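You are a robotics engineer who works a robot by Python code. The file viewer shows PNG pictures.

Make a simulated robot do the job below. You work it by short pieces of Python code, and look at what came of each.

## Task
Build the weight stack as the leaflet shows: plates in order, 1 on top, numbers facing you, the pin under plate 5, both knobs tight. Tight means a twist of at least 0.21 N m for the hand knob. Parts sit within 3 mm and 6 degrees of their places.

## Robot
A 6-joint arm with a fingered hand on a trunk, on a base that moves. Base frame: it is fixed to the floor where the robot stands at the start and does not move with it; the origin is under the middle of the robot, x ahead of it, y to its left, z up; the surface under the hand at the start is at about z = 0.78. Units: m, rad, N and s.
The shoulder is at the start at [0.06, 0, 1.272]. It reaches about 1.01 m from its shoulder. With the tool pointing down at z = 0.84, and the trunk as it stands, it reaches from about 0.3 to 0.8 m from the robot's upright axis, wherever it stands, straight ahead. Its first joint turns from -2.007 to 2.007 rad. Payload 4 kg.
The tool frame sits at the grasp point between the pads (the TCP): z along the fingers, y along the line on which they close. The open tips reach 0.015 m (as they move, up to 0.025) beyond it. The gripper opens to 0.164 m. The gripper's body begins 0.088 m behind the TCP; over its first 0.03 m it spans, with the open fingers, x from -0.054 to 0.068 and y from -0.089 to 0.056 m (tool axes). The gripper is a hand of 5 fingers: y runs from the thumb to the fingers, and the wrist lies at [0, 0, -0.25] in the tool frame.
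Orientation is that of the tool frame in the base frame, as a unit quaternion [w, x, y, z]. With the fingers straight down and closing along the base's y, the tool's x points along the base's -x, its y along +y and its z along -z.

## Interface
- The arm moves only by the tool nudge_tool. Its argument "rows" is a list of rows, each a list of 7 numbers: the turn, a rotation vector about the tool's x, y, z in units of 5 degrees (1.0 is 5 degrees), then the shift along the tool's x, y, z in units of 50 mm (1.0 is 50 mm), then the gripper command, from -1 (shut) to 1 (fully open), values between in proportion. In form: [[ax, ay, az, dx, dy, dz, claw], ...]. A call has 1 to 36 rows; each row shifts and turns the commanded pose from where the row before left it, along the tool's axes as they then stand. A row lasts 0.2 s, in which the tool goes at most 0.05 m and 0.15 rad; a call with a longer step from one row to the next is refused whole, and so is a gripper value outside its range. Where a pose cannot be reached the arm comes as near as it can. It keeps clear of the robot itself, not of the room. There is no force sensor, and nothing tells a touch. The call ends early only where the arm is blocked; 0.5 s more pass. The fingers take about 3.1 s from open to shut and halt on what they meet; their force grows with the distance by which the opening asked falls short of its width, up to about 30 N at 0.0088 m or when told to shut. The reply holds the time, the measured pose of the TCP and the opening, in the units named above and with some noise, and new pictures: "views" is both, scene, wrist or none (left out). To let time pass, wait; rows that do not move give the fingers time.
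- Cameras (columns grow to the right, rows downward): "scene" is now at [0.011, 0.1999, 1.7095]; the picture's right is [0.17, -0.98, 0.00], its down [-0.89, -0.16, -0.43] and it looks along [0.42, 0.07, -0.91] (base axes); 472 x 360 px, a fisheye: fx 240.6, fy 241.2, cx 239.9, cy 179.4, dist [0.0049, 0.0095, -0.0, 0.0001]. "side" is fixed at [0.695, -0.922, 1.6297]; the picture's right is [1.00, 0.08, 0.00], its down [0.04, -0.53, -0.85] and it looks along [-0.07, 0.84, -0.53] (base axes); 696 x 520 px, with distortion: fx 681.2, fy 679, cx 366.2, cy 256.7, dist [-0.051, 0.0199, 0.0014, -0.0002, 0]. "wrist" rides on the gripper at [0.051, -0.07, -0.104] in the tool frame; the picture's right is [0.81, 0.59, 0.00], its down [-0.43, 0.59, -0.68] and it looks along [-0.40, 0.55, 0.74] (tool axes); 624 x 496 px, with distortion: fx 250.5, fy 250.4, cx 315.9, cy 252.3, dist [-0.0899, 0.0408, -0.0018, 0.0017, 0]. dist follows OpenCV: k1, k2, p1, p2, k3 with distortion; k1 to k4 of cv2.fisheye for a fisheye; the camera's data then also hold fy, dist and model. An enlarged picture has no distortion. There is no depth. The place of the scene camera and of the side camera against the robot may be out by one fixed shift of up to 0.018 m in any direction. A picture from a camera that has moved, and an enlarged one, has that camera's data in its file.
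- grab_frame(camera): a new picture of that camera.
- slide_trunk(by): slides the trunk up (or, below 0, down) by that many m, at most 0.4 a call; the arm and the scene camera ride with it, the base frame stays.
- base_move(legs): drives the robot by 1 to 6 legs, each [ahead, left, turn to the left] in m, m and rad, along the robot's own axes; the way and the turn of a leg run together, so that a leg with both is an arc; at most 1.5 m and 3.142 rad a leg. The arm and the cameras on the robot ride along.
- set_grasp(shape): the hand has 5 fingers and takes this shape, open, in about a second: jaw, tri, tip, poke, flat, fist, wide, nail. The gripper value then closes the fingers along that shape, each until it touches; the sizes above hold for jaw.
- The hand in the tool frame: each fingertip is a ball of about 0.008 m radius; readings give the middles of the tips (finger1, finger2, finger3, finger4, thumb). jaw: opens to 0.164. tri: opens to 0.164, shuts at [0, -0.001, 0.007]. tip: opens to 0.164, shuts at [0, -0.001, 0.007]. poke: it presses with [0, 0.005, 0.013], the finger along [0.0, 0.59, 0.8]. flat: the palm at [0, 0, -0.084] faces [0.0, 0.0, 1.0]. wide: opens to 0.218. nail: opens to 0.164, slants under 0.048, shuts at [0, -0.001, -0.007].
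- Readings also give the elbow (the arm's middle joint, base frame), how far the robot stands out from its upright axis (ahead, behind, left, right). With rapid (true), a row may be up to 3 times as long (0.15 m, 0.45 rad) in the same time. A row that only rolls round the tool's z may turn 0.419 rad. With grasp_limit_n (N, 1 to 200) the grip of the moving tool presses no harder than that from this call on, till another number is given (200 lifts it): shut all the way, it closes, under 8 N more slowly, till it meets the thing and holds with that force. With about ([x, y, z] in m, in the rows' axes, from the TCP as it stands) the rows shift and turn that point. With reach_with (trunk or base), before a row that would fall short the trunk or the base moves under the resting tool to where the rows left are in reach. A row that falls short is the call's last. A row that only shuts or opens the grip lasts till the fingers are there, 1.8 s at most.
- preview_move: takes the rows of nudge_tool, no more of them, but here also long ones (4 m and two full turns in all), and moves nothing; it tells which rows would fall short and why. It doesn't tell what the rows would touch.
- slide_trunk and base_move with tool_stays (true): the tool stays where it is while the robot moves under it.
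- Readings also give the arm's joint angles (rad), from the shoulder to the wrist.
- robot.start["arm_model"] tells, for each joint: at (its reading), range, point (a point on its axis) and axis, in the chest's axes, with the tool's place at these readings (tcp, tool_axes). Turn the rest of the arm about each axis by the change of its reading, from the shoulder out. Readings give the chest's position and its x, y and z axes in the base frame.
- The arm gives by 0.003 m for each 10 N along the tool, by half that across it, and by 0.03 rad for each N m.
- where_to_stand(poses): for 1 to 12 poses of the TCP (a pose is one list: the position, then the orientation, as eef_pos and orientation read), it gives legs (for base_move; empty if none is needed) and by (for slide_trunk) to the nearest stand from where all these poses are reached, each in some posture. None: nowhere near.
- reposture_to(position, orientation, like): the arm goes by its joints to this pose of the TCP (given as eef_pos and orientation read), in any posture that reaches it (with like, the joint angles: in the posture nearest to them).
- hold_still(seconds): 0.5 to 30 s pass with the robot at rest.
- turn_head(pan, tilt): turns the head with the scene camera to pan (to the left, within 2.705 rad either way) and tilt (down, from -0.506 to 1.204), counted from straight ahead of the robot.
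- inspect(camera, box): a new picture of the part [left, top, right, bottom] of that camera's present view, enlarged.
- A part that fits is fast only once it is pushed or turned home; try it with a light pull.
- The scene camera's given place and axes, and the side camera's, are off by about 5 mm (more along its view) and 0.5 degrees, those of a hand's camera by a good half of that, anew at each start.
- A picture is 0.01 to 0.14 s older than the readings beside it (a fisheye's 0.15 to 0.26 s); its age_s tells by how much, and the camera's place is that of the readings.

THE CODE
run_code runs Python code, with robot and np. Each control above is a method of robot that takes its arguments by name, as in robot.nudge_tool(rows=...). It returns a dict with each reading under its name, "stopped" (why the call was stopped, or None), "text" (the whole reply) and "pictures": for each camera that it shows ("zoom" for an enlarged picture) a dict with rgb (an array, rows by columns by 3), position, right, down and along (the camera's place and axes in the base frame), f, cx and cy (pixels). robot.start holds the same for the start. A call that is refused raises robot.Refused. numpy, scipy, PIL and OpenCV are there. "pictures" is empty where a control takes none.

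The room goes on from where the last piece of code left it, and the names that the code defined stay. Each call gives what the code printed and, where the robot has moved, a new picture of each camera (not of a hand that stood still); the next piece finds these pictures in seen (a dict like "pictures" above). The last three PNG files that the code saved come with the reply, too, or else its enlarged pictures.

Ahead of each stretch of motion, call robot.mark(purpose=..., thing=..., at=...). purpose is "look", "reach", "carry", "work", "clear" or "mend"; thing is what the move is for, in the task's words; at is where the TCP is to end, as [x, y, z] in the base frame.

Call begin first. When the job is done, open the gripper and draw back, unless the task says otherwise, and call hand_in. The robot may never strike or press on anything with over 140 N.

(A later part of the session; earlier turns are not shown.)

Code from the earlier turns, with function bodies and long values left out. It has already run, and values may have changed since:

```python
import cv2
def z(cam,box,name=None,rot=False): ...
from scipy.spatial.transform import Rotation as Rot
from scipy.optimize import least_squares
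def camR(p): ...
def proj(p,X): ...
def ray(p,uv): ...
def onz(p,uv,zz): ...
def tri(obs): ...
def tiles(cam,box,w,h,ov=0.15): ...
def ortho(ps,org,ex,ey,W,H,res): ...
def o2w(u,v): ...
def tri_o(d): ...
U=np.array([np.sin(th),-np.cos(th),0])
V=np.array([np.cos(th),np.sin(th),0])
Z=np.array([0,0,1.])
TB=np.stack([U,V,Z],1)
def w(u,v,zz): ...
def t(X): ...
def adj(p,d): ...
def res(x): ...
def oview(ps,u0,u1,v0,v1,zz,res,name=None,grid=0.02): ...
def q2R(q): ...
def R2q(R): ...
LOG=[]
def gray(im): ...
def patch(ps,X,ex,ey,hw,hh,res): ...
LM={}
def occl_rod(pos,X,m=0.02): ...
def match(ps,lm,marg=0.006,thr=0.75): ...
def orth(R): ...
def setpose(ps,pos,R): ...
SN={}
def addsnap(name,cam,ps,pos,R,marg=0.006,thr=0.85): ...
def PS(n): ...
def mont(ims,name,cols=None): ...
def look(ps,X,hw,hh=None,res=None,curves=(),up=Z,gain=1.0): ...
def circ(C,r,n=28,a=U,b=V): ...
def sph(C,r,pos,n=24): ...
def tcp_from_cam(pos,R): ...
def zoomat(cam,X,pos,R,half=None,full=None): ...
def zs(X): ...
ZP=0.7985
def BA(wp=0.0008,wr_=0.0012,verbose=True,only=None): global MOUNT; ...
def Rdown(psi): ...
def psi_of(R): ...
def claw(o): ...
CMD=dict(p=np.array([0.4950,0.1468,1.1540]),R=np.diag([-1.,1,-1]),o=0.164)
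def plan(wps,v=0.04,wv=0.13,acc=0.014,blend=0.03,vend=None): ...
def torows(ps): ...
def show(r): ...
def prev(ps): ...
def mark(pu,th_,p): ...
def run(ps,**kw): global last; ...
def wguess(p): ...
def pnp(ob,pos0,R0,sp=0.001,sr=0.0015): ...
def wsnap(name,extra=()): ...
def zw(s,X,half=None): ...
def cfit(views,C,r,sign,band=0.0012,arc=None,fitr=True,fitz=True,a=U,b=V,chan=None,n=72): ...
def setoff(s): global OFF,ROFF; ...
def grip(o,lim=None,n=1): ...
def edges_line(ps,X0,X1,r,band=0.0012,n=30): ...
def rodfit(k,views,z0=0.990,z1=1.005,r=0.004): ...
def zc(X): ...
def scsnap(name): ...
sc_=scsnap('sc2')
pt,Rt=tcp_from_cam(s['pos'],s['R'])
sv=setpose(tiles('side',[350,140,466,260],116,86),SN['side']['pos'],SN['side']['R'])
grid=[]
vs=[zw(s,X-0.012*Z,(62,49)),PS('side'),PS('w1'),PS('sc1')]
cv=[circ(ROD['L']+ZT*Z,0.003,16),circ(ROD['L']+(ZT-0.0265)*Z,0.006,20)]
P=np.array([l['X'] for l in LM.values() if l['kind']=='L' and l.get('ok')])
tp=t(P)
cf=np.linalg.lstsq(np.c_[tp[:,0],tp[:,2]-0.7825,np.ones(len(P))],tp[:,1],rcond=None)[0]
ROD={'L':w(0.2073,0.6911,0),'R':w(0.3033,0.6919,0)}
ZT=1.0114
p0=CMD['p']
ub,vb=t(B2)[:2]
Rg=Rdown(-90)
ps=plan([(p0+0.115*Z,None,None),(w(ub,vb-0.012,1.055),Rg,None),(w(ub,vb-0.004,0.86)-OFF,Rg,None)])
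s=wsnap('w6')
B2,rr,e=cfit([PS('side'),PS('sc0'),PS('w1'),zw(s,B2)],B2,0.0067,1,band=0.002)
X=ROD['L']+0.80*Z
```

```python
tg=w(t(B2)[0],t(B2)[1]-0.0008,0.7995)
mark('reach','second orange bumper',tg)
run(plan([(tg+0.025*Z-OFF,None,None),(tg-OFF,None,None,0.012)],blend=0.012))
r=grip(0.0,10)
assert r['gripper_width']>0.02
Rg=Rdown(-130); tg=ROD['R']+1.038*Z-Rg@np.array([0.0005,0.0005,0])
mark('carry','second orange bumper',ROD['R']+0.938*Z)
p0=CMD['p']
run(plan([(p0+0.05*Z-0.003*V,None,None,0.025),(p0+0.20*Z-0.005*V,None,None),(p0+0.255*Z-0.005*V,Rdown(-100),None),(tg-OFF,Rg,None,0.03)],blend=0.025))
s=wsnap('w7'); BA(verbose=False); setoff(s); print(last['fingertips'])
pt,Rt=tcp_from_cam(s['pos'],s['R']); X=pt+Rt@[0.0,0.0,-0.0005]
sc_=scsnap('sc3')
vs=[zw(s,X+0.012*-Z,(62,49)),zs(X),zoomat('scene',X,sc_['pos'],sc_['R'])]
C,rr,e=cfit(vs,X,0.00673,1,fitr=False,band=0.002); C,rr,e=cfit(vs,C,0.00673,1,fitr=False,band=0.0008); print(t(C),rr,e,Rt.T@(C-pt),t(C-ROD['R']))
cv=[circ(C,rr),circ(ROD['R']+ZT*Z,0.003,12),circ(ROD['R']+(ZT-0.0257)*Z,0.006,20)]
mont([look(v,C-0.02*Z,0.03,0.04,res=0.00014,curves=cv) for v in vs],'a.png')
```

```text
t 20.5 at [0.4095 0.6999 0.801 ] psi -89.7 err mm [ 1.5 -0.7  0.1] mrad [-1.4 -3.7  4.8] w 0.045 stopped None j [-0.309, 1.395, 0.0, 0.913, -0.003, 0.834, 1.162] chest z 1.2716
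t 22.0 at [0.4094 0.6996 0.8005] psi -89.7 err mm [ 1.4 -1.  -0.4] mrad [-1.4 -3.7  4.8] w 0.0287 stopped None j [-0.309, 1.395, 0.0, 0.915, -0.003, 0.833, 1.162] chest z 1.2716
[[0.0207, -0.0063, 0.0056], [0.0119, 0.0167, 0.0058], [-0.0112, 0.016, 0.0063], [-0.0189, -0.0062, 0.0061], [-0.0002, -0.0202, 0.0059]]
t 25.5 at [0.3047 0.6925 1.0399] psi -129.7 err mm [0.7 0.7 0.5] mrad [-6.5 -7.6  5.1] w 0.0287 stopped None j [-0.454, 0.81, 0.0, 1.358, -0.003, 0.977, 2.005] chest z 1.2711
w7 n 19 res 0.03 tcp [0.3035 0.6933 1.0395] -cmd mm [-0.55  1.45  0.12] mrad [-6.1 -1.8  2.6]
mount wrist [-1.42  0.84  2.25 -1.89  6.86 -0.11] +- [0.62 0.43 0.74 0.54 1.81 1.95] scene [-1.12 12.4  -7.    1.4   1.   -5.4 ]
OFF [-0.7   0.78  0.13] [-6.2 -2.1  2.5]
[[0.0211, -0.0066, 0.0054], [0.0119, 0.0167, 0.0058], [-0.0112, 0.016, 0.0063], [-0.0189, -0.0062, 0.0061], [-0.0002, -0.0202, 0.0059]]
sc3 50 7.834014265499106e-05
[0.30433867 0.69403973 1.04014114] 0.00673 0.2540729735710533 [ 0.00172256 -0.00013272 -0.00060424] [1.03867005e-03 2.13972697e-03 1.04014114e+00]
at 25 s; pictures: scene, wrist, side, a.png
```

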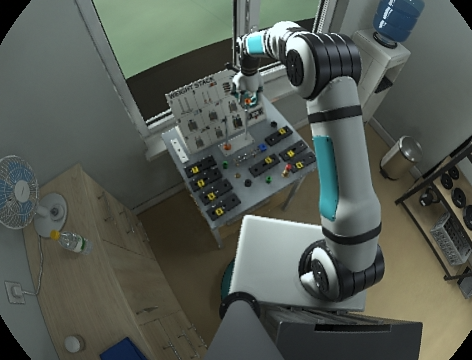

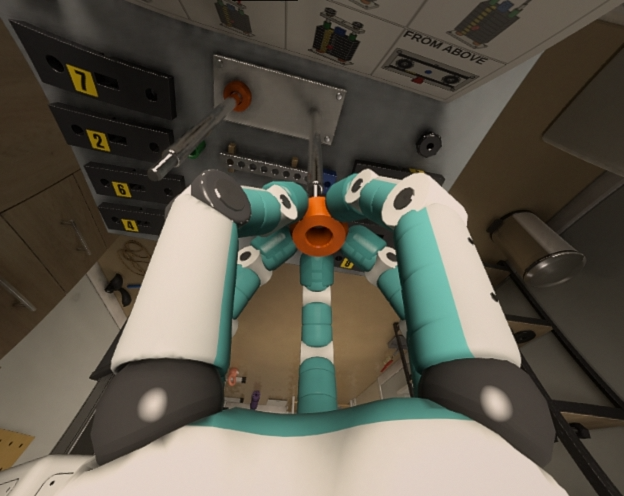

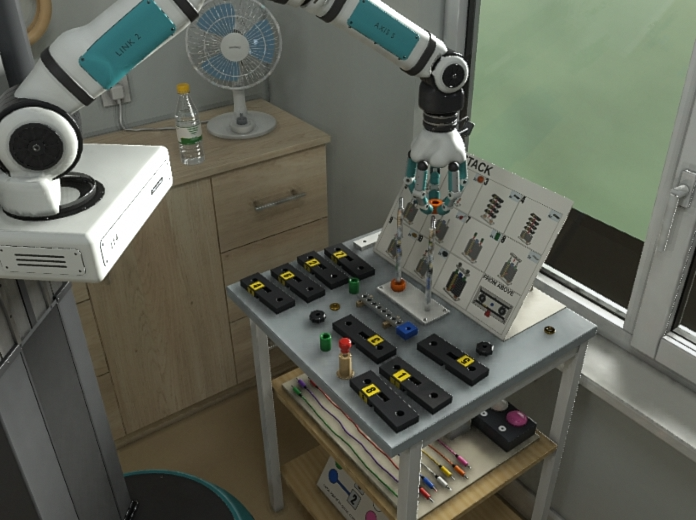

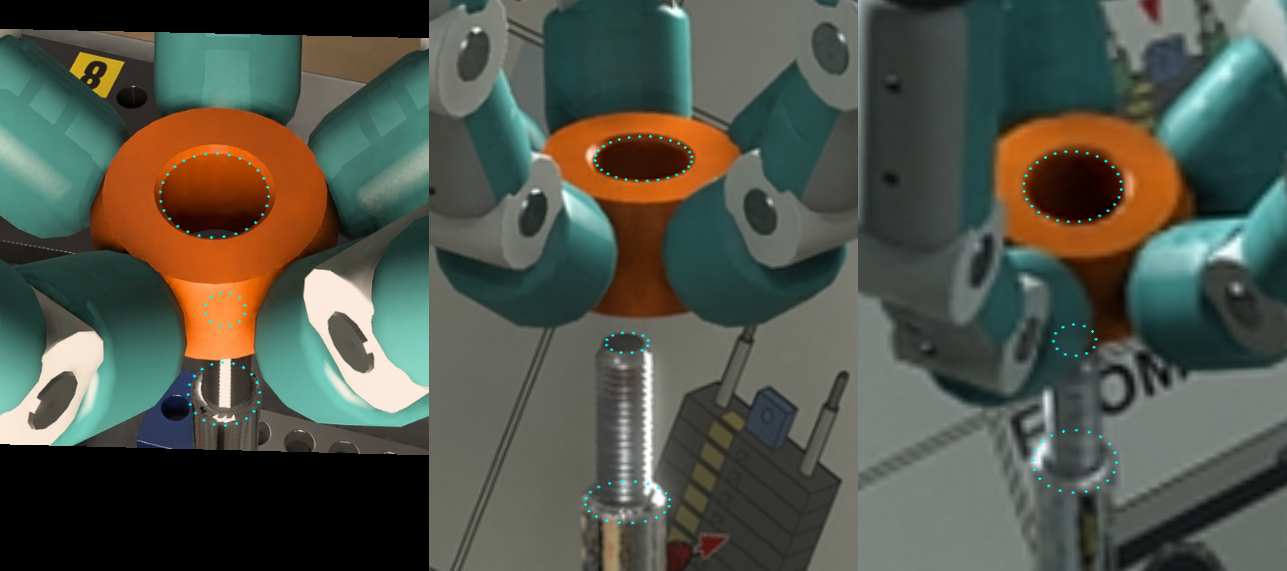

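```python
p0=CMD['p']+w(-0.001,-0.0022,0)
mark('carry','second orange bumper',w(0.303,0.691,0.938))
run(plan([(p0-0.009*Z,None,None,0.008),(p0-0.047*Z,None,None,0.012),(p0-0.102*Z,None,None,0.022)],blend=0.004)); print(last['fingertips'])
s=wsnap('w8'); BA(); setoff(s)
X=ROD['R']+ZT*Z; v8=zw(s,X-0.012*Z,(62,49))
X2=ROD['L']+ZT*Z; v8l=zw(s,X2-0.012*Z,(62,49))
ims=[]
for k,vs in(('R',[v8,PS('side'),PS('w1')]),('L',[v8l,PS('side'),PS('w1')])):
    cv=[circ(ROD[k]+ZT*Z,0.003,16),circ(ROD[k]+(ZT-0.0257)*Z,0.006,20)]
    ims+=[look(v,ROD[k]+(ZT-0.012)*Z,0.01,0.02,res=0.00008,curves=cv,gain=1.2) for v in vs]
mont(ims,'b.png')
```

```text
t 27.4 at [0.304  0.6896 0.9358] psi -129.7 err mm [ 1.  -0.1 -1.6] mrad [-4.1 -1.7  5.1] w 0.0288 stopped None j [-0.454, 0.977, 0.0, 1.347, -0.002, 0.819, 2.002] chest z 1.2716
[[0.0211, -0.0066, 0.0054], [0.0121, 0.0167, 0.0062], [-0.0112, 0.016, 0.0063], [-0.0189, -0.0062, 0.0061], [-0.0002, -0.0202, 0.0059]]
w8 n 18 res 0.03 tcp [0.3026 0.6899 0.9362] -cmd mm [-0.45  0.28 -1.26] mrad [-5.1 -1.1  4. ]
side 63 med res mm 0.035 [-10.1   11.12   0.16  -1.63  -3.52   0.12]
sc0 11 med res mm 0.126 [-0.19  0.36  0.41 -0.35  0.22 -0.16]
w0 31 med res mm 0.021 [-0.61  0.74  0.61  0.02  0.27 -1.17]
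sc1 51 med res mm 0.060 [ 0.6  -0.88 -0.15  0.46 -0.09 -0.09]
w1 42 med res mm 0.026 [ 0.58 -0.29 -0.47  0.52 -0.08  0.63]
w2 11 med res mm 0.036 [ 0.11  0.03 -0.1   0.11  0.79 -0.36]
w3 4 med res mm 0.014 [-0.4   0.12  0.13 -0.37 -0.21  0.55]
w4 14 med res mm 0.035 [-0.34 -0.86 -0.36 -0.22 -1.1  -0.53]
sc2 43 med res mm 0.078 [-0.1   0.15 -0.2   0.02 -0.07  0.19]
w5 13 med res mm 0.025 [ 0.14 -0.14  0.45  0.1   0.07 -0.43]
w6 7 med res mm 0.017 [ 0.14 -0.15  0.58  0.24 -0.29 -0.28]
w7 19 med res mm 0.019 [0.92 0.4  0.11 0.75 0.46 0.83]
sc3 50 med res mm 0.075 [-0.4   0.36 -0.06 -0.24 -0.13  0.23]
w8 18 med res mm 0.020 [-0.42  0.13 -1.04 -0.09  0.26  1.02]
mount wrist [-1.48  0.8   2.53 -1.93  6.81  0.09] +- [0.59 0.4  0.71 0.49 1.77 1.9 ] scene [-1.34 12.39 -6.67  1.45  1.19 -5.18]
OFF [-0.3  0.4 -1.1] [-5.1 -1.1  3.8]
at 27 s; pictures: scene, wrist, side, b.png
```

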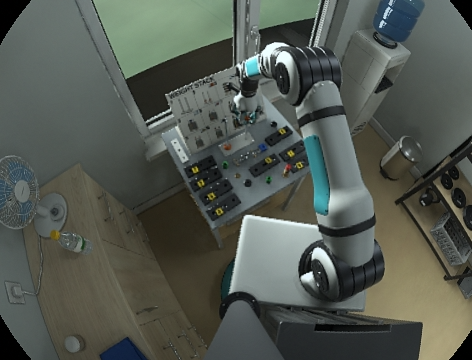

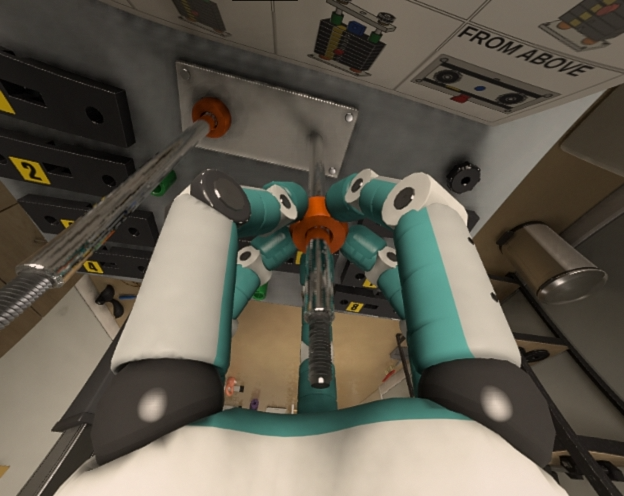

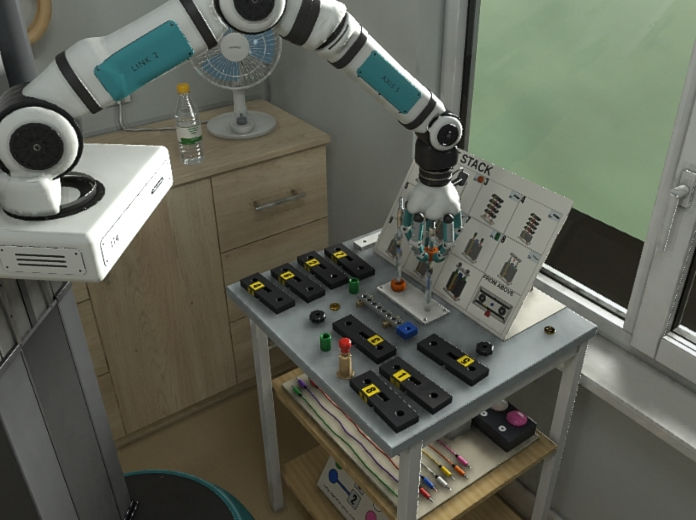

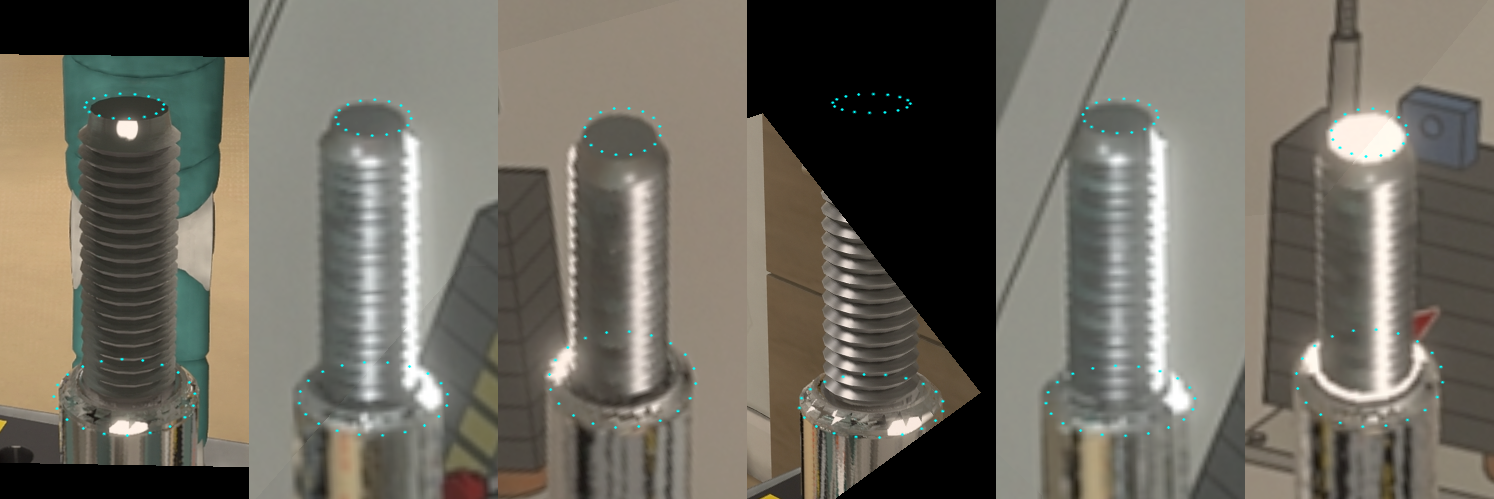

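```python
ROD={'L':w(0.2072,0.6911,0),'R':w(0.3031,0.6917,0)}
p0=CMD['p']
mark('clear','second orange bumper',p0+0.12*Z)
grip(0.044)
mark('reach','plate 8',w(0.459,0.456,0.80))
ps=plan([(p0+0.12*Z,None,None),(w(0.40,0.53,1.03),Rdown(-165),0.10)])
print(prev(ps)); run(ps)
r=robot.set_grasp(shape='tri'); last=r; LOG.append(r); CMD['o']=0.164; show(r); print(r['fingertips'])
ims=[]
for n,(u,v) in{7:(0.057,0.668),2:(0.049,0.601),6:(0.06,0.529),4:(0.055,0.455)}.items():
    ims.append(oview(PS('w1'),u-0.08,u+0.08,v-0.032,v+0.032,ZP,0.00016,grid=0.01))
mont(ims,'a.png',1)
```

```text
t 28.7 at [0.3049 0.6871 0.9361] psi -129.8 err mm [ 1.8 -2.5 -1.3] mrad [-9.8 -2.2  3.1] w 0.0457 stopped None j [-0.452, 0.977, 0.0, 1.349, -0.003, 0.819, 2.002] chest z 1.2715
[[0.0292, -0.0089, 0.006], [0.0168, 0.0244, 0.0066], [-0.0166, 0.0243, 0.0076], [-0.0269, -0.0094, 0.006], [0.0, -0.0311, 0.0061]]
every row is in reach
fingertips at the last pose, as now bent (base frame): [[0.691, 0.039, 1.024], [0.664, 0.017, 1.024], [0.634, 0.037, 1.023], [0.644, 0.07, 1.024], [0.68, 0.072, 1.024]]
t 31.5 at [0.4001 0.5292 1.0301] psi -165.0 err mm [ 0.1 -0.8  0.1] mrad [-2.8  0.6 -0.5] w 0.0922 stopped None j [-0.194, 0.559, 0.0, 1.836, 0.0, 0.747, 2.358] chest z 1.2706
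t 32.5 at [0.4    0.5294 1.0302] psi -164.9 err mm [ 0.  -0.6  0.2] mrad [-4.5 -0.4  1.5] w 0.1604 stopped None j [-0.194, 0.559, 0.0, 1.834, -0.002, 0.749, 2.358] chest z 1.2706
[[0.1104, -0.0359, -0.0091], [0.052, 0.0716, 0.0072], [-0.0517, 0.0718, 0.0072], [-0.1102, -0.0359, -0.0089], [-0.0004, -0.0887, 0.0068]]
at 32 s; pictures: scene, wrist, side, a.png
```

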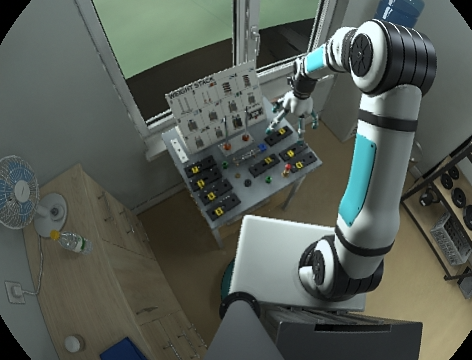

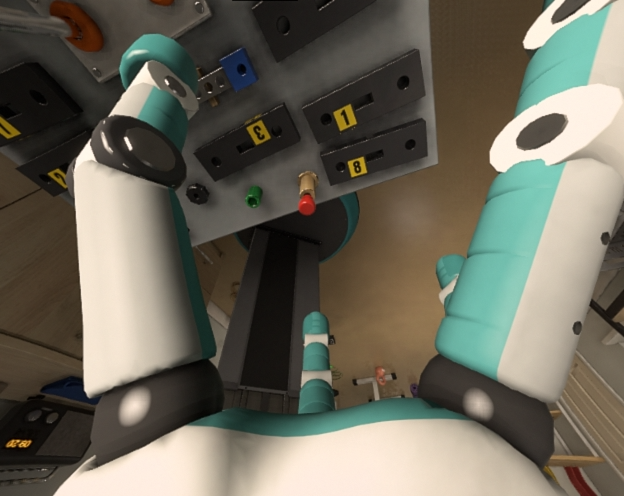

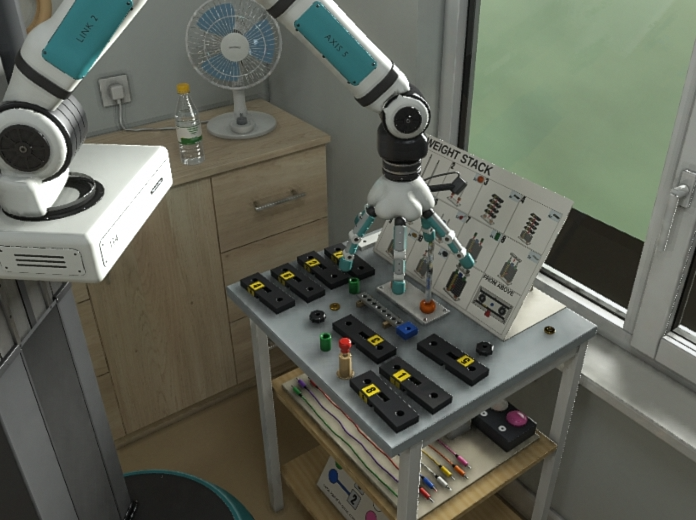

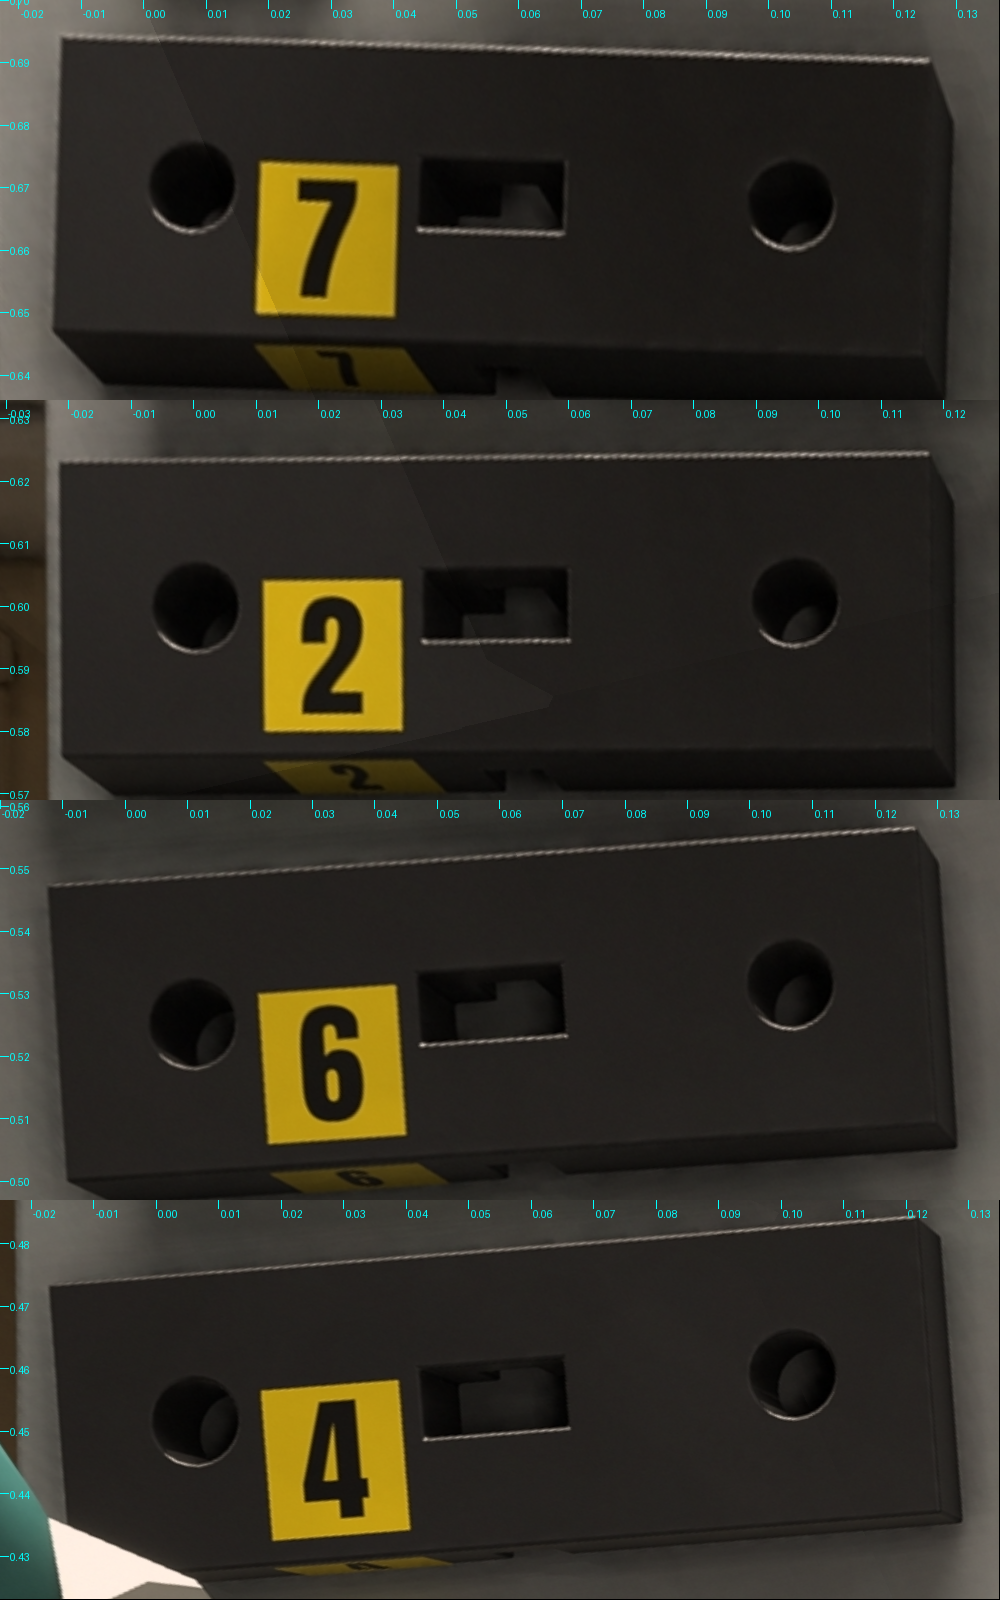

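```python
def m_rect(cx,cy,hx,hy,sign,zz=0,step=0.002,m=0.0015,sides='lrfb'):
    o=[]
    for x in np.arange(-hx+m,hx-m+1e-9,step):
        if 'b' in sides:o.append([cx+x,cy+hy,zz,0,1,0,1,0,0,sign])
        if 'f' in sides:o.append([cx+x,cy-hy,zz,0,-1,0,1,0,0,sign])
    for y in np.arange(-hy+m,hy-m+1e-9,step):
        if 'r' in sides:o.append([cx+hx,cy+y,zz,1,0,0,0,1,0,sign])
        if 'l' in sides:o.append([cx-hx,cy+y,zz,-1,0,0,0,1,0,sign])
    return np.array(o)
def m_circ(cx,cy,r,sign,zz=0,n=32):
    A=np.linspace(0,2*np.pi,n,endpoint=False); c,s_=np.cos(A),np.sin(A); o=np.zeros(n)
    return np.c_[cx+r*c,cy+r*s_,o+zz,c,s_,o,-s_,c,o,o+sign]
def prep(p):
    if 'lg' not in p or p.get('lgid')!=id(p['rgb']):
        p['lg']=np.log(cv2.GaussianBlur(gray(p['rgb']),(0,0),0.9)+12); p['lgid']=id(p['rgb'])
        c=cv2.GaussianBlur(p['rgb'].astype(np.float32),(0,0),1); p['teal']=((c[...,1]>1.35*c[...,0]+3)&(c[...,2]>1.2*c[...,0]+3)).astype(np.float32)
    return p
def efit(views,p,R,M,dof=(1,1,0,0,0,1),bands=(0.002,0.001,0.0006),gmin=0.12,ret=False,prior=(0.003,0.03)):
    p=np.array(p,float); dof=np.array(dof,bool); p00,R00=p.copy(),R.copy()
    for band in bands:
        ss=np.linspace(-band,band,33); O=[]
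        P=p+M[:,:3]@R.T; N=M[:,3:6]@R.T
        for ps in views:
            best=np.full(len(M),8.); bi=np.full(len(M),-1)
            for i,q in enumerate(ps):
                uv=proj(q,P); h,w_=q['rgb'].shape[:2]; m=np.minimum(np.minimum(uv[:,0],w_-uv[:,0]),np.minimum(uv[:,1],h-uv[:,1])); m[(P-q['position'])@q['along']<0]=-1
                k=m>best; best[k]=m[k]; bi[k]=i
            for i in set(bi)-{-1}:
                q=prep(ps[i]); k=np.where(bi==i)[0]; X=P[k,None]+N[k,None]*ss[None,:,None]; uv=proj(q,X.reshape(-1,3)).reshape(len(k),-1,2).astype(np.float32)
                I=cv2.remap(q['lg'],uv[...,0],uv[...,1],cv2.INTER_LINEAR,borderMode=cv2.BORDER_REPLICATE); tl=cv2.remap(q['teal'],uv[...,0],uv[...,1],cv2.INTER_NEAREST).max(1)
                I=np.exp(I); g=np.gradient(I,axis=1)
                for a,kk in enumerate(k):
                    if tl[a]>0: continue
                    gg=abs(g[a]) if M[kk,9]==0 else g[a]*M[kk,9]; j=gg[1:-1].argmax()+1
                    lo,hi=j,j
                    while lo>0 and gg[lo-1]>0.5*gg[j]: lo-=1
                    while hi<32 and gg[hi+1]>0.5*gg[j]: hi+=1
                    if j in(1,31) or gg[lo:hi+1].sum()/I[a,j]<gmin: continue
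                    sj=(gg[lo:hi+1]@ss[lo:hi+1])/gg[lo:hi+1].sum()
                    d=P[kk]+N[kk]*sj-q['position']; O.append(np.r_[kk,q['position'],d/np.linalg.norm(d),sj])
        O=np.array(O); k=O[:,0].astype(int)
        def pose(x):
            y=np.zeros(6); y[dof]=x; return p+R@y[:3],R@Rot.from_rotvec(y[3:]).as_matrix()
        def f(x):
            a,B=pose(x); n=np.cross(O[:,4:7],M[k,6:9]@B.T); n/=np.linalg.norm(n,axis=1)[:,None]
            e=((a+M[k,:3]@B.T-O[:,1:4])*n).sum(1)/(band/8)
            return np.r_[np.sign(e)*np.sqrt(np.log1p(e*e)),(a-p00)/prior[0],Rot.from_matrix(B@R00.T).as_rotvec()/prior[1]]
        so=least_squares(f,np.zeros(dof.sum()),x_scale=1e-3); p,R=pose(so.x)
    if ret: return p,R,O
    return p,R,(len(O),round(float(np.median(np.sqrt(np.expm1(so.fun[:-6]**2))))*band/8*1000,3))
MP=np.vstack([m_rect(-0.026,-0.008,0.011,0.012,-1,step=0.0015),m_circ(-0.048,0,0.0068,1),m_circ(0.048,0,0.0068,1),m_rect(0,0,0.0698,0.0238,0,step=0.004)])
def Rz(a): return TB@Rot.from_euler('z',a,degrees=True).as_matrix()
def yaw_of(R): return np.degrees(np.arctan2(R[:,0]@V,R[:,0]@U))
PL0={7:(0.056,0.6685,-1.6),2:(0.0485,0.6003,0.5),6:(0.0587,0.5283,3.8),4:(0.054,0.4553,4.5),3:(0.3005,0.529,183),1:(0.460,0.527,4),8:(0.459,0.4565,-1.2),5:(0.449,0.628,185)}
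s=wsnap('w9'); setoff(s)
PL={}
for n,(u,v,a) in PL0.items():
    vs=[PS('side'),PS('w1') if n in(7,2,6,4,3) else PS('w9')]
    p,R,e=efit(vs,w(u,v,ZP),Rz(a),MP,bands=(0.003,0.0015,0.0007)); PL[n]=(p,R); print(n,np.round(t(p),4),round(yaw_of(R),2),e)
def mcurve(p,R,M): return p+M[:,:3]@R.T
mont([look(PS('w9'),PL[n][0],0.085,0.04,res=0.00016,curves=[mcurve(*PL[n],MP)],gain=1.5,up=V) for n in(8,1)]+[look(PS('side'),PL[5][0],0.085,0.04,res=0.00016,curves=[mcurve(*PL[5],MP)],gain=1.5)],'a.png',1)
```

```text
w9 n 4 res 0.03 tcp [0.3996 0.5297 1.0294] -cmd mm [-0.38 -0.28 -0.64] mrad [-1.4 -1.5 -1.3]
OFF [-0.38 -0.28 -0.64] [-1.4 -1.5 -1.3]
7 [0.0556 0.6689 0.7985] -1.85 (376, 0.094)
2 [0.0483 0.6005 0.7985] 0.43 (363, 0.104)
6 [0.0586 0.5286 0.7985] 3.86 (373, 0.105)
4 [0.054  0.4555 0.7985] 4.5 (386, 0.134)
3 [0.3008 0.5304 0.7985] -176.97 (388, 0.109)
1 [0.4598 0.5268 0.7985] 3.83 (351, 0.111)
8 [0.4583 0.4569 0.7985] -1.34 (406, 0.121)
5 [0.4482 0.6275 0.7985] -174.83 (266, 0.114)
at 32 s; pictures: a.png
```

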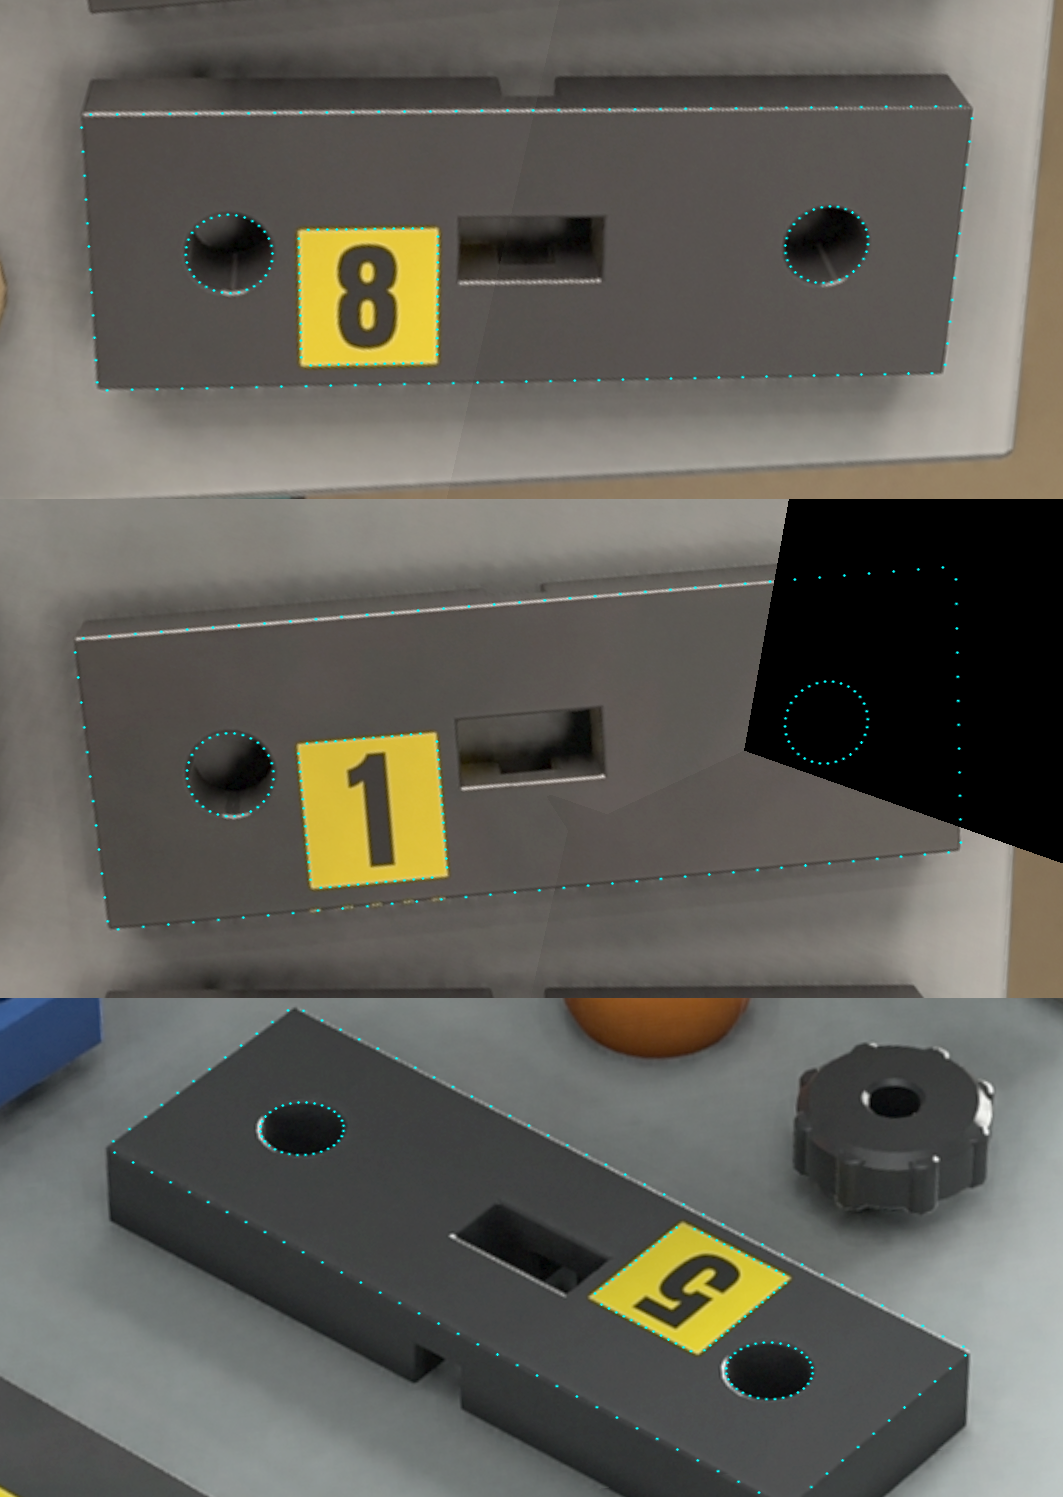

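```python
E=Rot.from_rotvec(w(-0.0036,-0.002,0.001)).as_matrix(); CMD['R']=E@CMD['R']; CMD['p']=CMD['p']+w(-0.0004,0,-0.0007); OFF=np.zeros(3)
def pgrasp(n,flip,dx=0.0,gap_thumb=0.0012,o=0.060,zz=0.0):
    p,R=PL[n]; psi=yaw_of(R)+(180 if flip else 0); Rg=Rdown(psi)
    r_=o/2+0.008
    return p+R[:,0]*dx+Rg[:,1]*(r_-0.032-gap_thumb)+zz*Z,Rg
tg,Rg=pgrasp(8,True,dx=0.003)
mark('reach','plate 8',tg+0.002*Z)
ps=plan([(tg+0.10*Z,Rg,0.060),(tg+0.035*Z,Rg,0.060,0.025)]); print(len(ps),prev(ps)); run(ps); print(last['fingertips'])
s=wsnap('w10',extra=mcurve(*PL[8],MP)[::10]); setoff(s)
pt,Rt=tcp_from_cam(s['pos'],s['R'])
sv=setpose(tiles('side',[320,300,450,440],116,86),SN['side']['pos'],SN['side']['R'])
e=-Rt[:,1]; tn=np.cross(e,Z); tn*=np.sign(tn@(sv[0]['position']-pt))
im=ortho(sv,pt+0.10*Z-0.08*e,e,-Z,900,800,0.0002)
for k in range(0,900,50): im[:,k]=(im[:,k]*0.7+70).astype(np.uint8)
for k in range(0,800,50): im[k]=(im[k]*0.7+70).astype(np.uint8)
mont([im],'a.png')
```

```text
9 every row is in reach
fingertips at the last pose, as now bent (base frame): [[0.743, -0.112, 0.843], [0.623, -0.137, 0.827], [0.556, -0.056, 0.827], [0.602, 0.057, 0.843], [0.714, 0.007, 0.827]]
t 34.8 at [0.4617 0.4512 0.8324] psi 178.7 err mm [ 0.5 -0.9 -1.1] mrad [-2.4  5.5  1.5] w 0.0618 stopped None j [-0.007, 0.949, 0.0, 1.81, 0.01, 0.382, 2.443] chest z 1.2706
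[[0.1097, -0.0348, -0.0074], [0.0227, 0.0306, 0.0073], [-0.0229, 0.0314, 0.0074], [-0.11, -0.036, -0.0087], [0.0008, -0.04, 0.0068]]
w10 n 2 res 0.01 tcp [0.4609 0.4523 0.8333] -cmd mm [-0.31  0.22 -0.17] mrad [0.7 4.  0. ]
OFF [-0.31  0.22 -0.17] [0.7 4.  0. ]
at 35 s; pictures: scene, wrist, side, a.png
```

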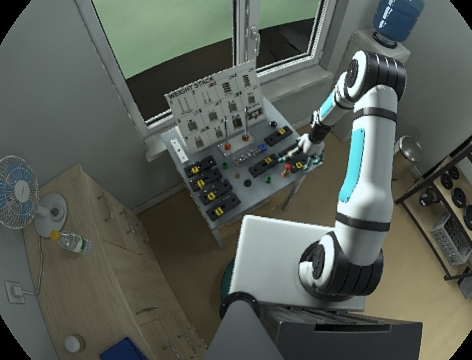

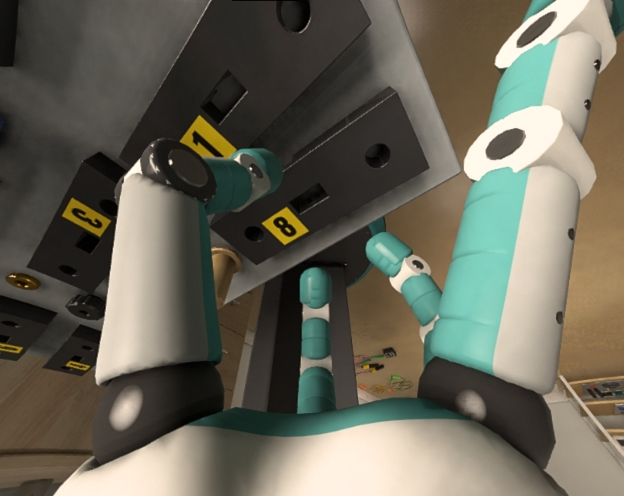

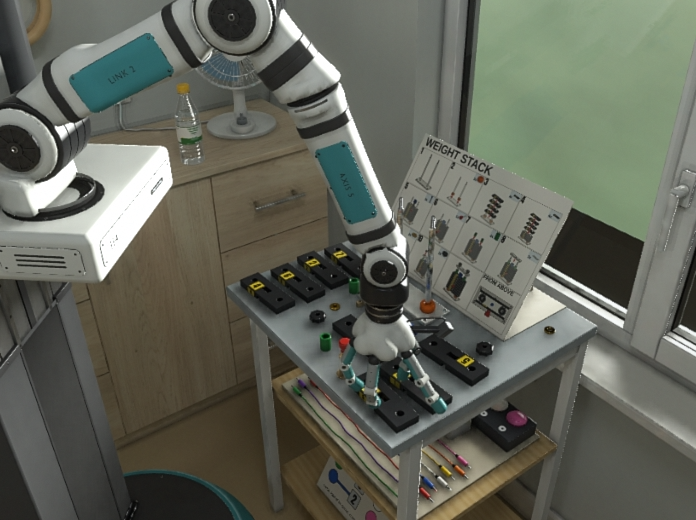

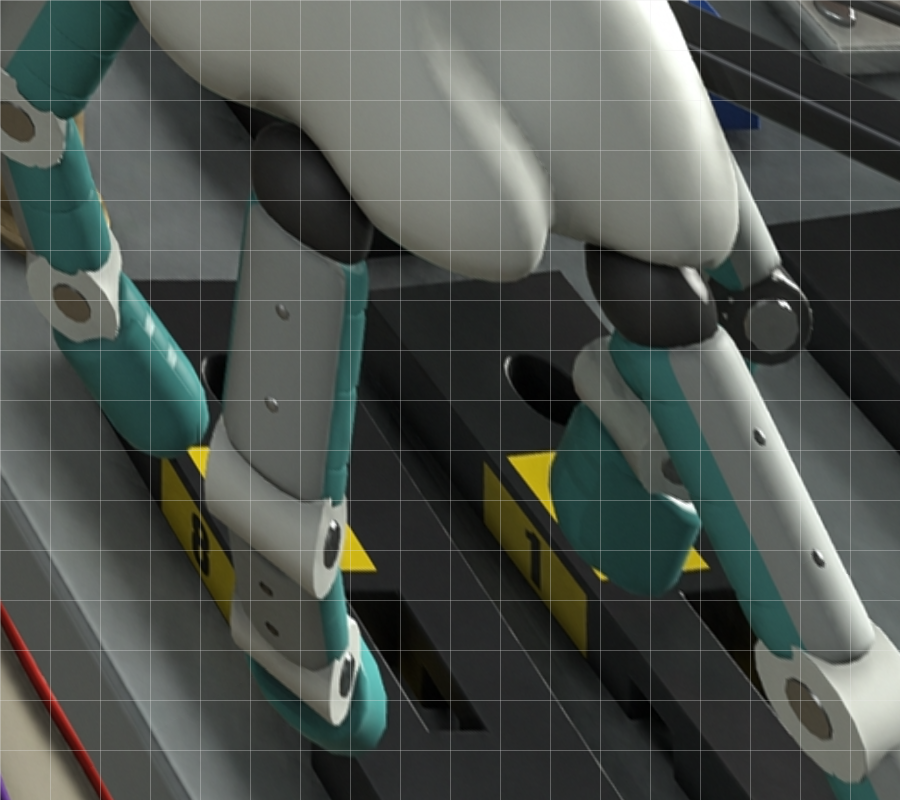

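```python
tg,Rg=pgrasp(8,True,dx=0.003,gap_thumb=0.0,zz=0.0022)
print(t(tg))
mark('reach','plate 8',tg)
run(plan([(tg+0.02*Z-OFF,None,None,0.012),(tg-OFF,None,None,0.008)],blend=0.006)); print(last['fingertips'])
r=grip(0.0,25)
def allw(s): 
    return setpose(tiles('wrist',[190,90,470,340],125,99,0.2),s['pos'],s['R'])
for k in('P8',): LM[k]['ok']=False
s=wsnap('w11'); setoff(s); pt,Rt=tcp_from_cam(s['pos'],s['R'])
vw=allw(s)
p,R,e=efit([vw],*PL[8],MP,bands=(0.004,0.002,0.0007)); print(np.round(t(p),4),yaw_of(R),e,Rt.T@(p-pt))
mont([look(vw,p,0.075,0.05,res=0.00014,curves=[mcurve(p,R,MP)],gain=1.5)],'a.png')
```

```text
[0.46114567 0.45086533 0.8007    ]
t 36.0 at [0.4619 0.4494 0.8012] psi 178.7 err mm [ 0.4 -1.2  0.3] mrad [0.2 4.5 1.5] w 0.0611 stopped None j [-0.003, 1.03, 0.0, 1.766, 0.012, 0.346, 2.438] chest z 1.2722
[[0.113, -0.0369, -0.0108], [0.0227, 0.0302, 0.0073], [-0.0216, 0.031, 0.0074], [-0.1114, -0.0363, -0.0095], [0.0, -0.0384, 0.0063]]
t 37.3 at [0.4617 0.4492 0.8009] psi 178.7 err mm [ 0.2 -1.4  0. ] mrad [-2.4  5.5  1.5] w 0.0498 stopped None j [-0.003, 1.03, 0.0, 1.768, 0.012, 0.346, 2.438] chest z 1.2721
[[0.109, -0.0345, -0.0065], [0.0129, 0.0228, 0.0056], [-0.0126, 0.0226, 0.0057], [-0.1054, -0.0337, -0.0042], [-0.0002, -0.0343, 0.006]]
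w11 n 2 res 0.01 tcp [0.4614 0.4507 0.8008] -cmd mm [-0.07  0.1  -0.02] mrad [ 1.1  3.1 -0.1]
OFF [-0.07  0.1  -0.02] [ 1.1  3.1 -0.1]
[0.4578 0.4572 0.7985] -1.3945939251622566 (182, 0.206) [-0.00373073 -0.00634481  0.00236589]
at 37 s; pictures: scene, wrist, side, a.png
```

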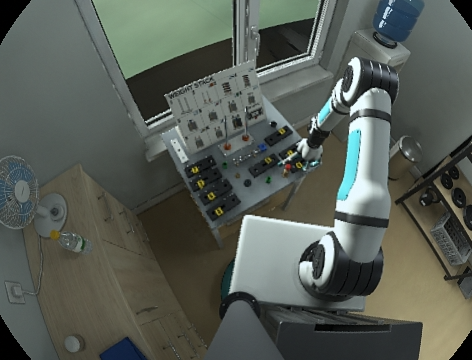

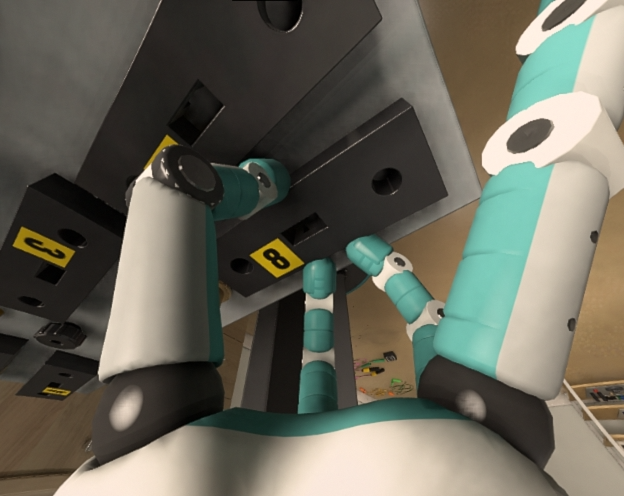

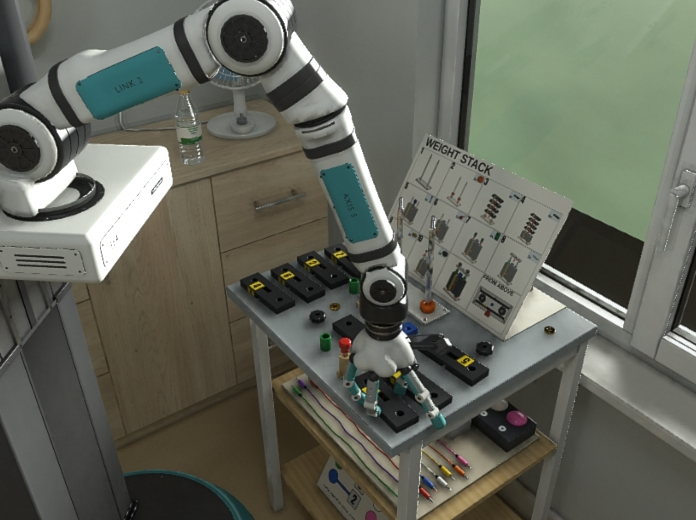

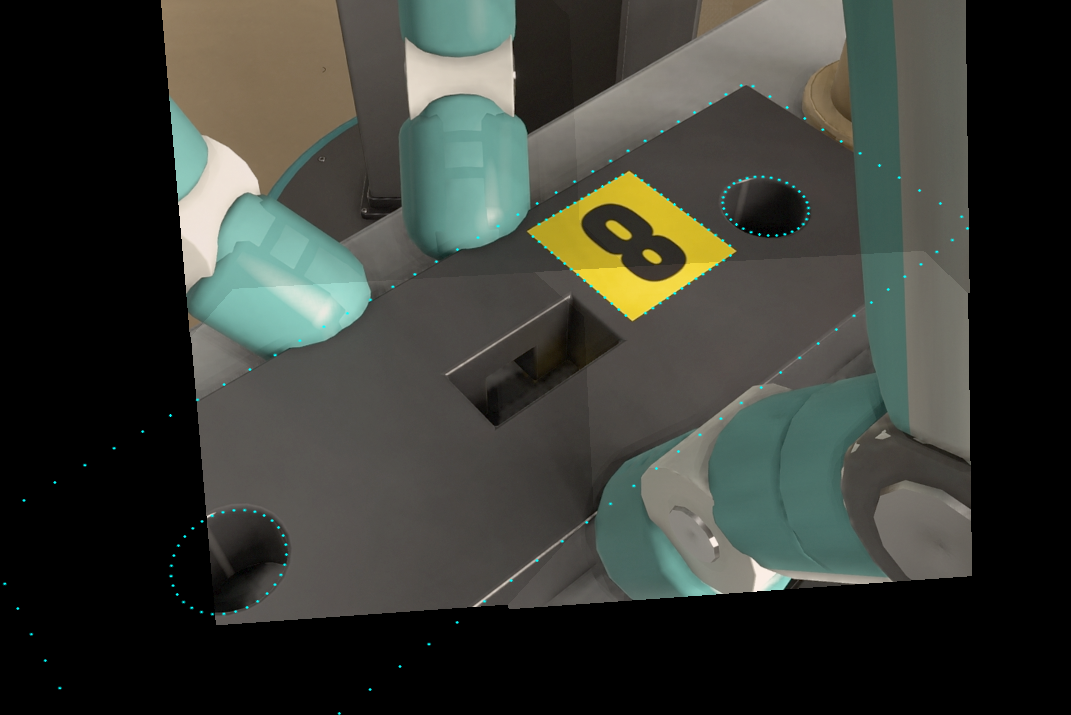

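```python
ft=[pt+Rt@np.array(f) for f in last['fingertips']]
X=(ft[1]+ft[2])/2
sv=zs(X); sc_=scsnap('sc4')
cv=[mcurve(*PL[8],MP),np.array(ft)]
mont([look(sv,X,0.04,res=0.00014,curves=cv,gain=1.5),look(zoomat('scene',X,sc_['pos'],sc_['R']),X,0.04,res=0.00014,curves=cv,gain=1.5)],'a.png')
mont([look(zw(s,ft[4]),ft[4],0.03,0.024,res=0.0001,curves=cv,gain=1.5),look(zw(s,X),X,0.03,0.024,res=0.0001,curves=cv,gain=1.5)],'b.png')
```

```text
sc4 61 9.360663393112367e-05
at 37 s; pictures: a.png, b.png
```

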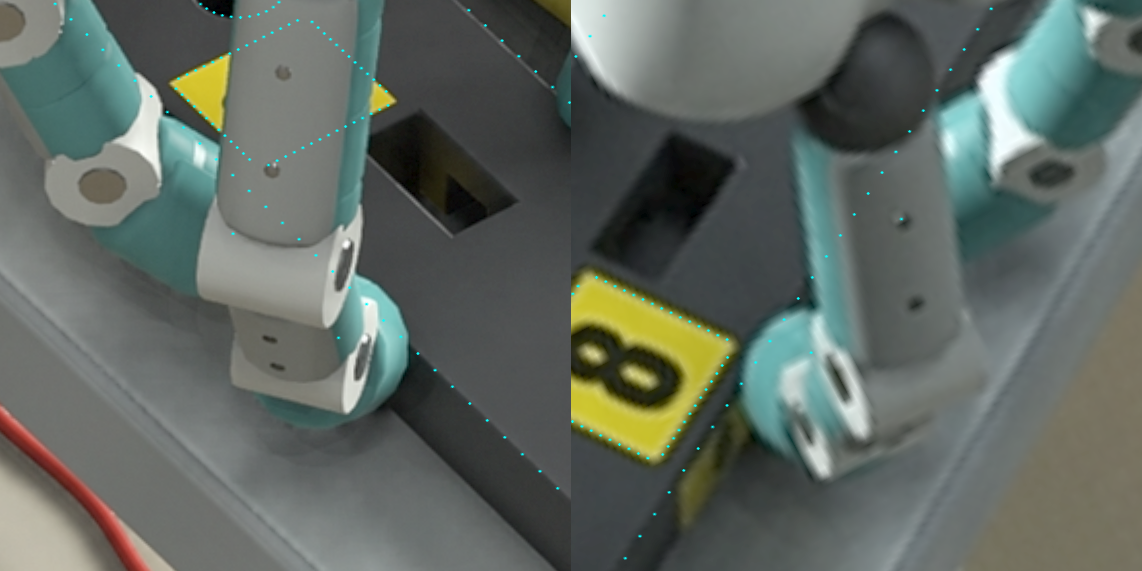

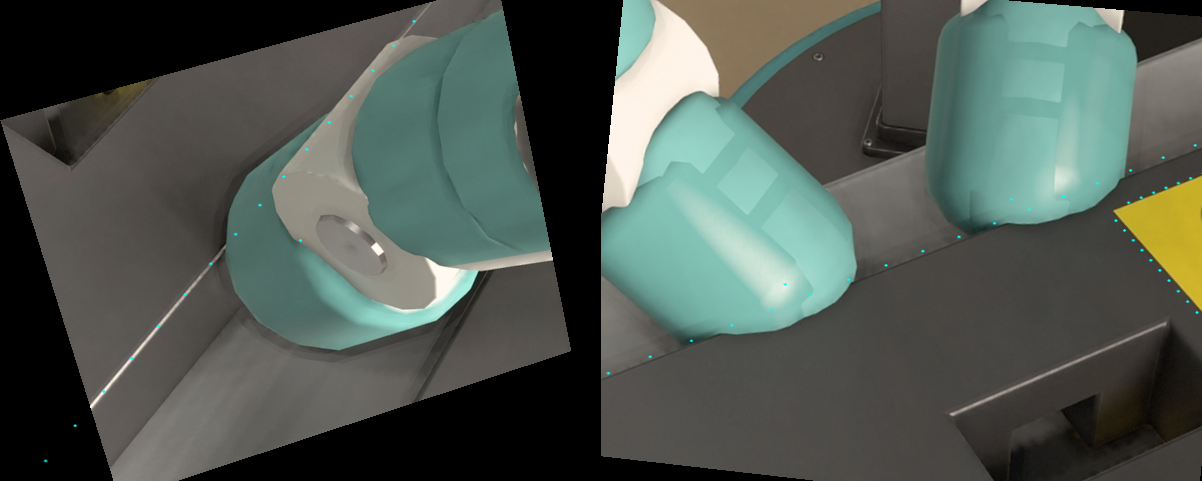

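```python
p0=CMD['p']
mark('mend','plate 8',p0-0.004*Z)
grip(0.057)
run(plan([(p0-0.004*Z,None,None,0.004)])); print(last['fingertips'])
r=grip(0.0,20)
def allw(s): 
    return setpose(tiles('wrist',[205,95,455,320],125,99,0.2),s['pos'],s['R'])
s=wsnap('w12'); setoff(s); pt,Rt=tcp_from_cam(s['pos'],s['R'])
vw=allw(s)
p,R,e=efit([vw],*PL[8],MP,bands=(0.004,0.002,0.0007)); print(np.round(t(p),4),yaw_of(R),e,Rt.T@(p-pt))
ft=[pt+Rt@np.array(f) for f in last['fingertips']]; X=(ft[1]+ft[2])/2
cv=[mcurve(p,R,MP),np.array(ft)]
mont([look(vw,p,0.075,0.05,res=0.00018,curves=cv,gain=1.5),look(zs(X),X,0.04,res=0.00014,curves=cv,gain=1.5)],'a.png')
```

```text
t 38.6 at [0.4618 0.4494 0.8015] psi 178.7 err mm [ 0.3 -1.2  0.6] mrad [0.2 4.5 1.5] w 0.056 stopped None j [-0.003, 1.03, 0.0, 1.768, 0.012, 0.346, 2.438] chest z 1.2722
[[0.109, -0.0345, -0.0065], [0.0159, 0.0258, 0.0064], [-0.0153, 0.0265, 0.0058], [-0.1011, -0.0335, -0.0012], [-0.0002, -0.0384, 0.0056]]
t 39.5 at [0.4638 0.4512 0.7982] psi 178.7 err mm [2.4 0.5 1.3] mrad [0.2 4.5 1.5] w 0.0578 stopped None j [-0.002, 1.038, 0.0, 1.761, 0.012, 0.342, 2.436] chest z 1.2722
[[0.109, -0.0345, -0.0065], [0.02, 0.0298, 0.0071], [-0.0197, 0.0291, 0.0075], [-0.1091, -0.0358, -0.0084], [-0.0002, -0.0384, 0.0056]]
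t 40.8 at [0.4623 0.4488 0.7965] psi 178.7 err mm [ 0.8 -1.8 -0.4] mrad [0.2 4.5 1.5] w 0.05 stopped None j [-0.003, 1.04, 0.0, 1.761, 0.012, 0.342, 2.438] chest z 1.2721
[[0.1067, -0.0351, -0.006], [0.0145, 0.0231, 0.0045], [-0.0134, 0.0233, 0.0062], [-0.106, -0.0343, -0.0044], [-0.0004, -0.0365, 0.0062]]
w12 n 2 res 0.00 tcp [0.4624 0.4506 0.7977] -cmd mm [ 0.97 -0.01  0.83] mrad [-0.2  3.5  0.1]
OFF [ 0.97 -0.01  0.83] [-0.2  3.5  0.1]
[0.4583 0.4568 0.7985] -1.5457507364948895 (182, 0.112) [-0.00425104 -0.00605368 -0.00078613]
at 41 s; pictures: scene, wrist, side, a.png
```

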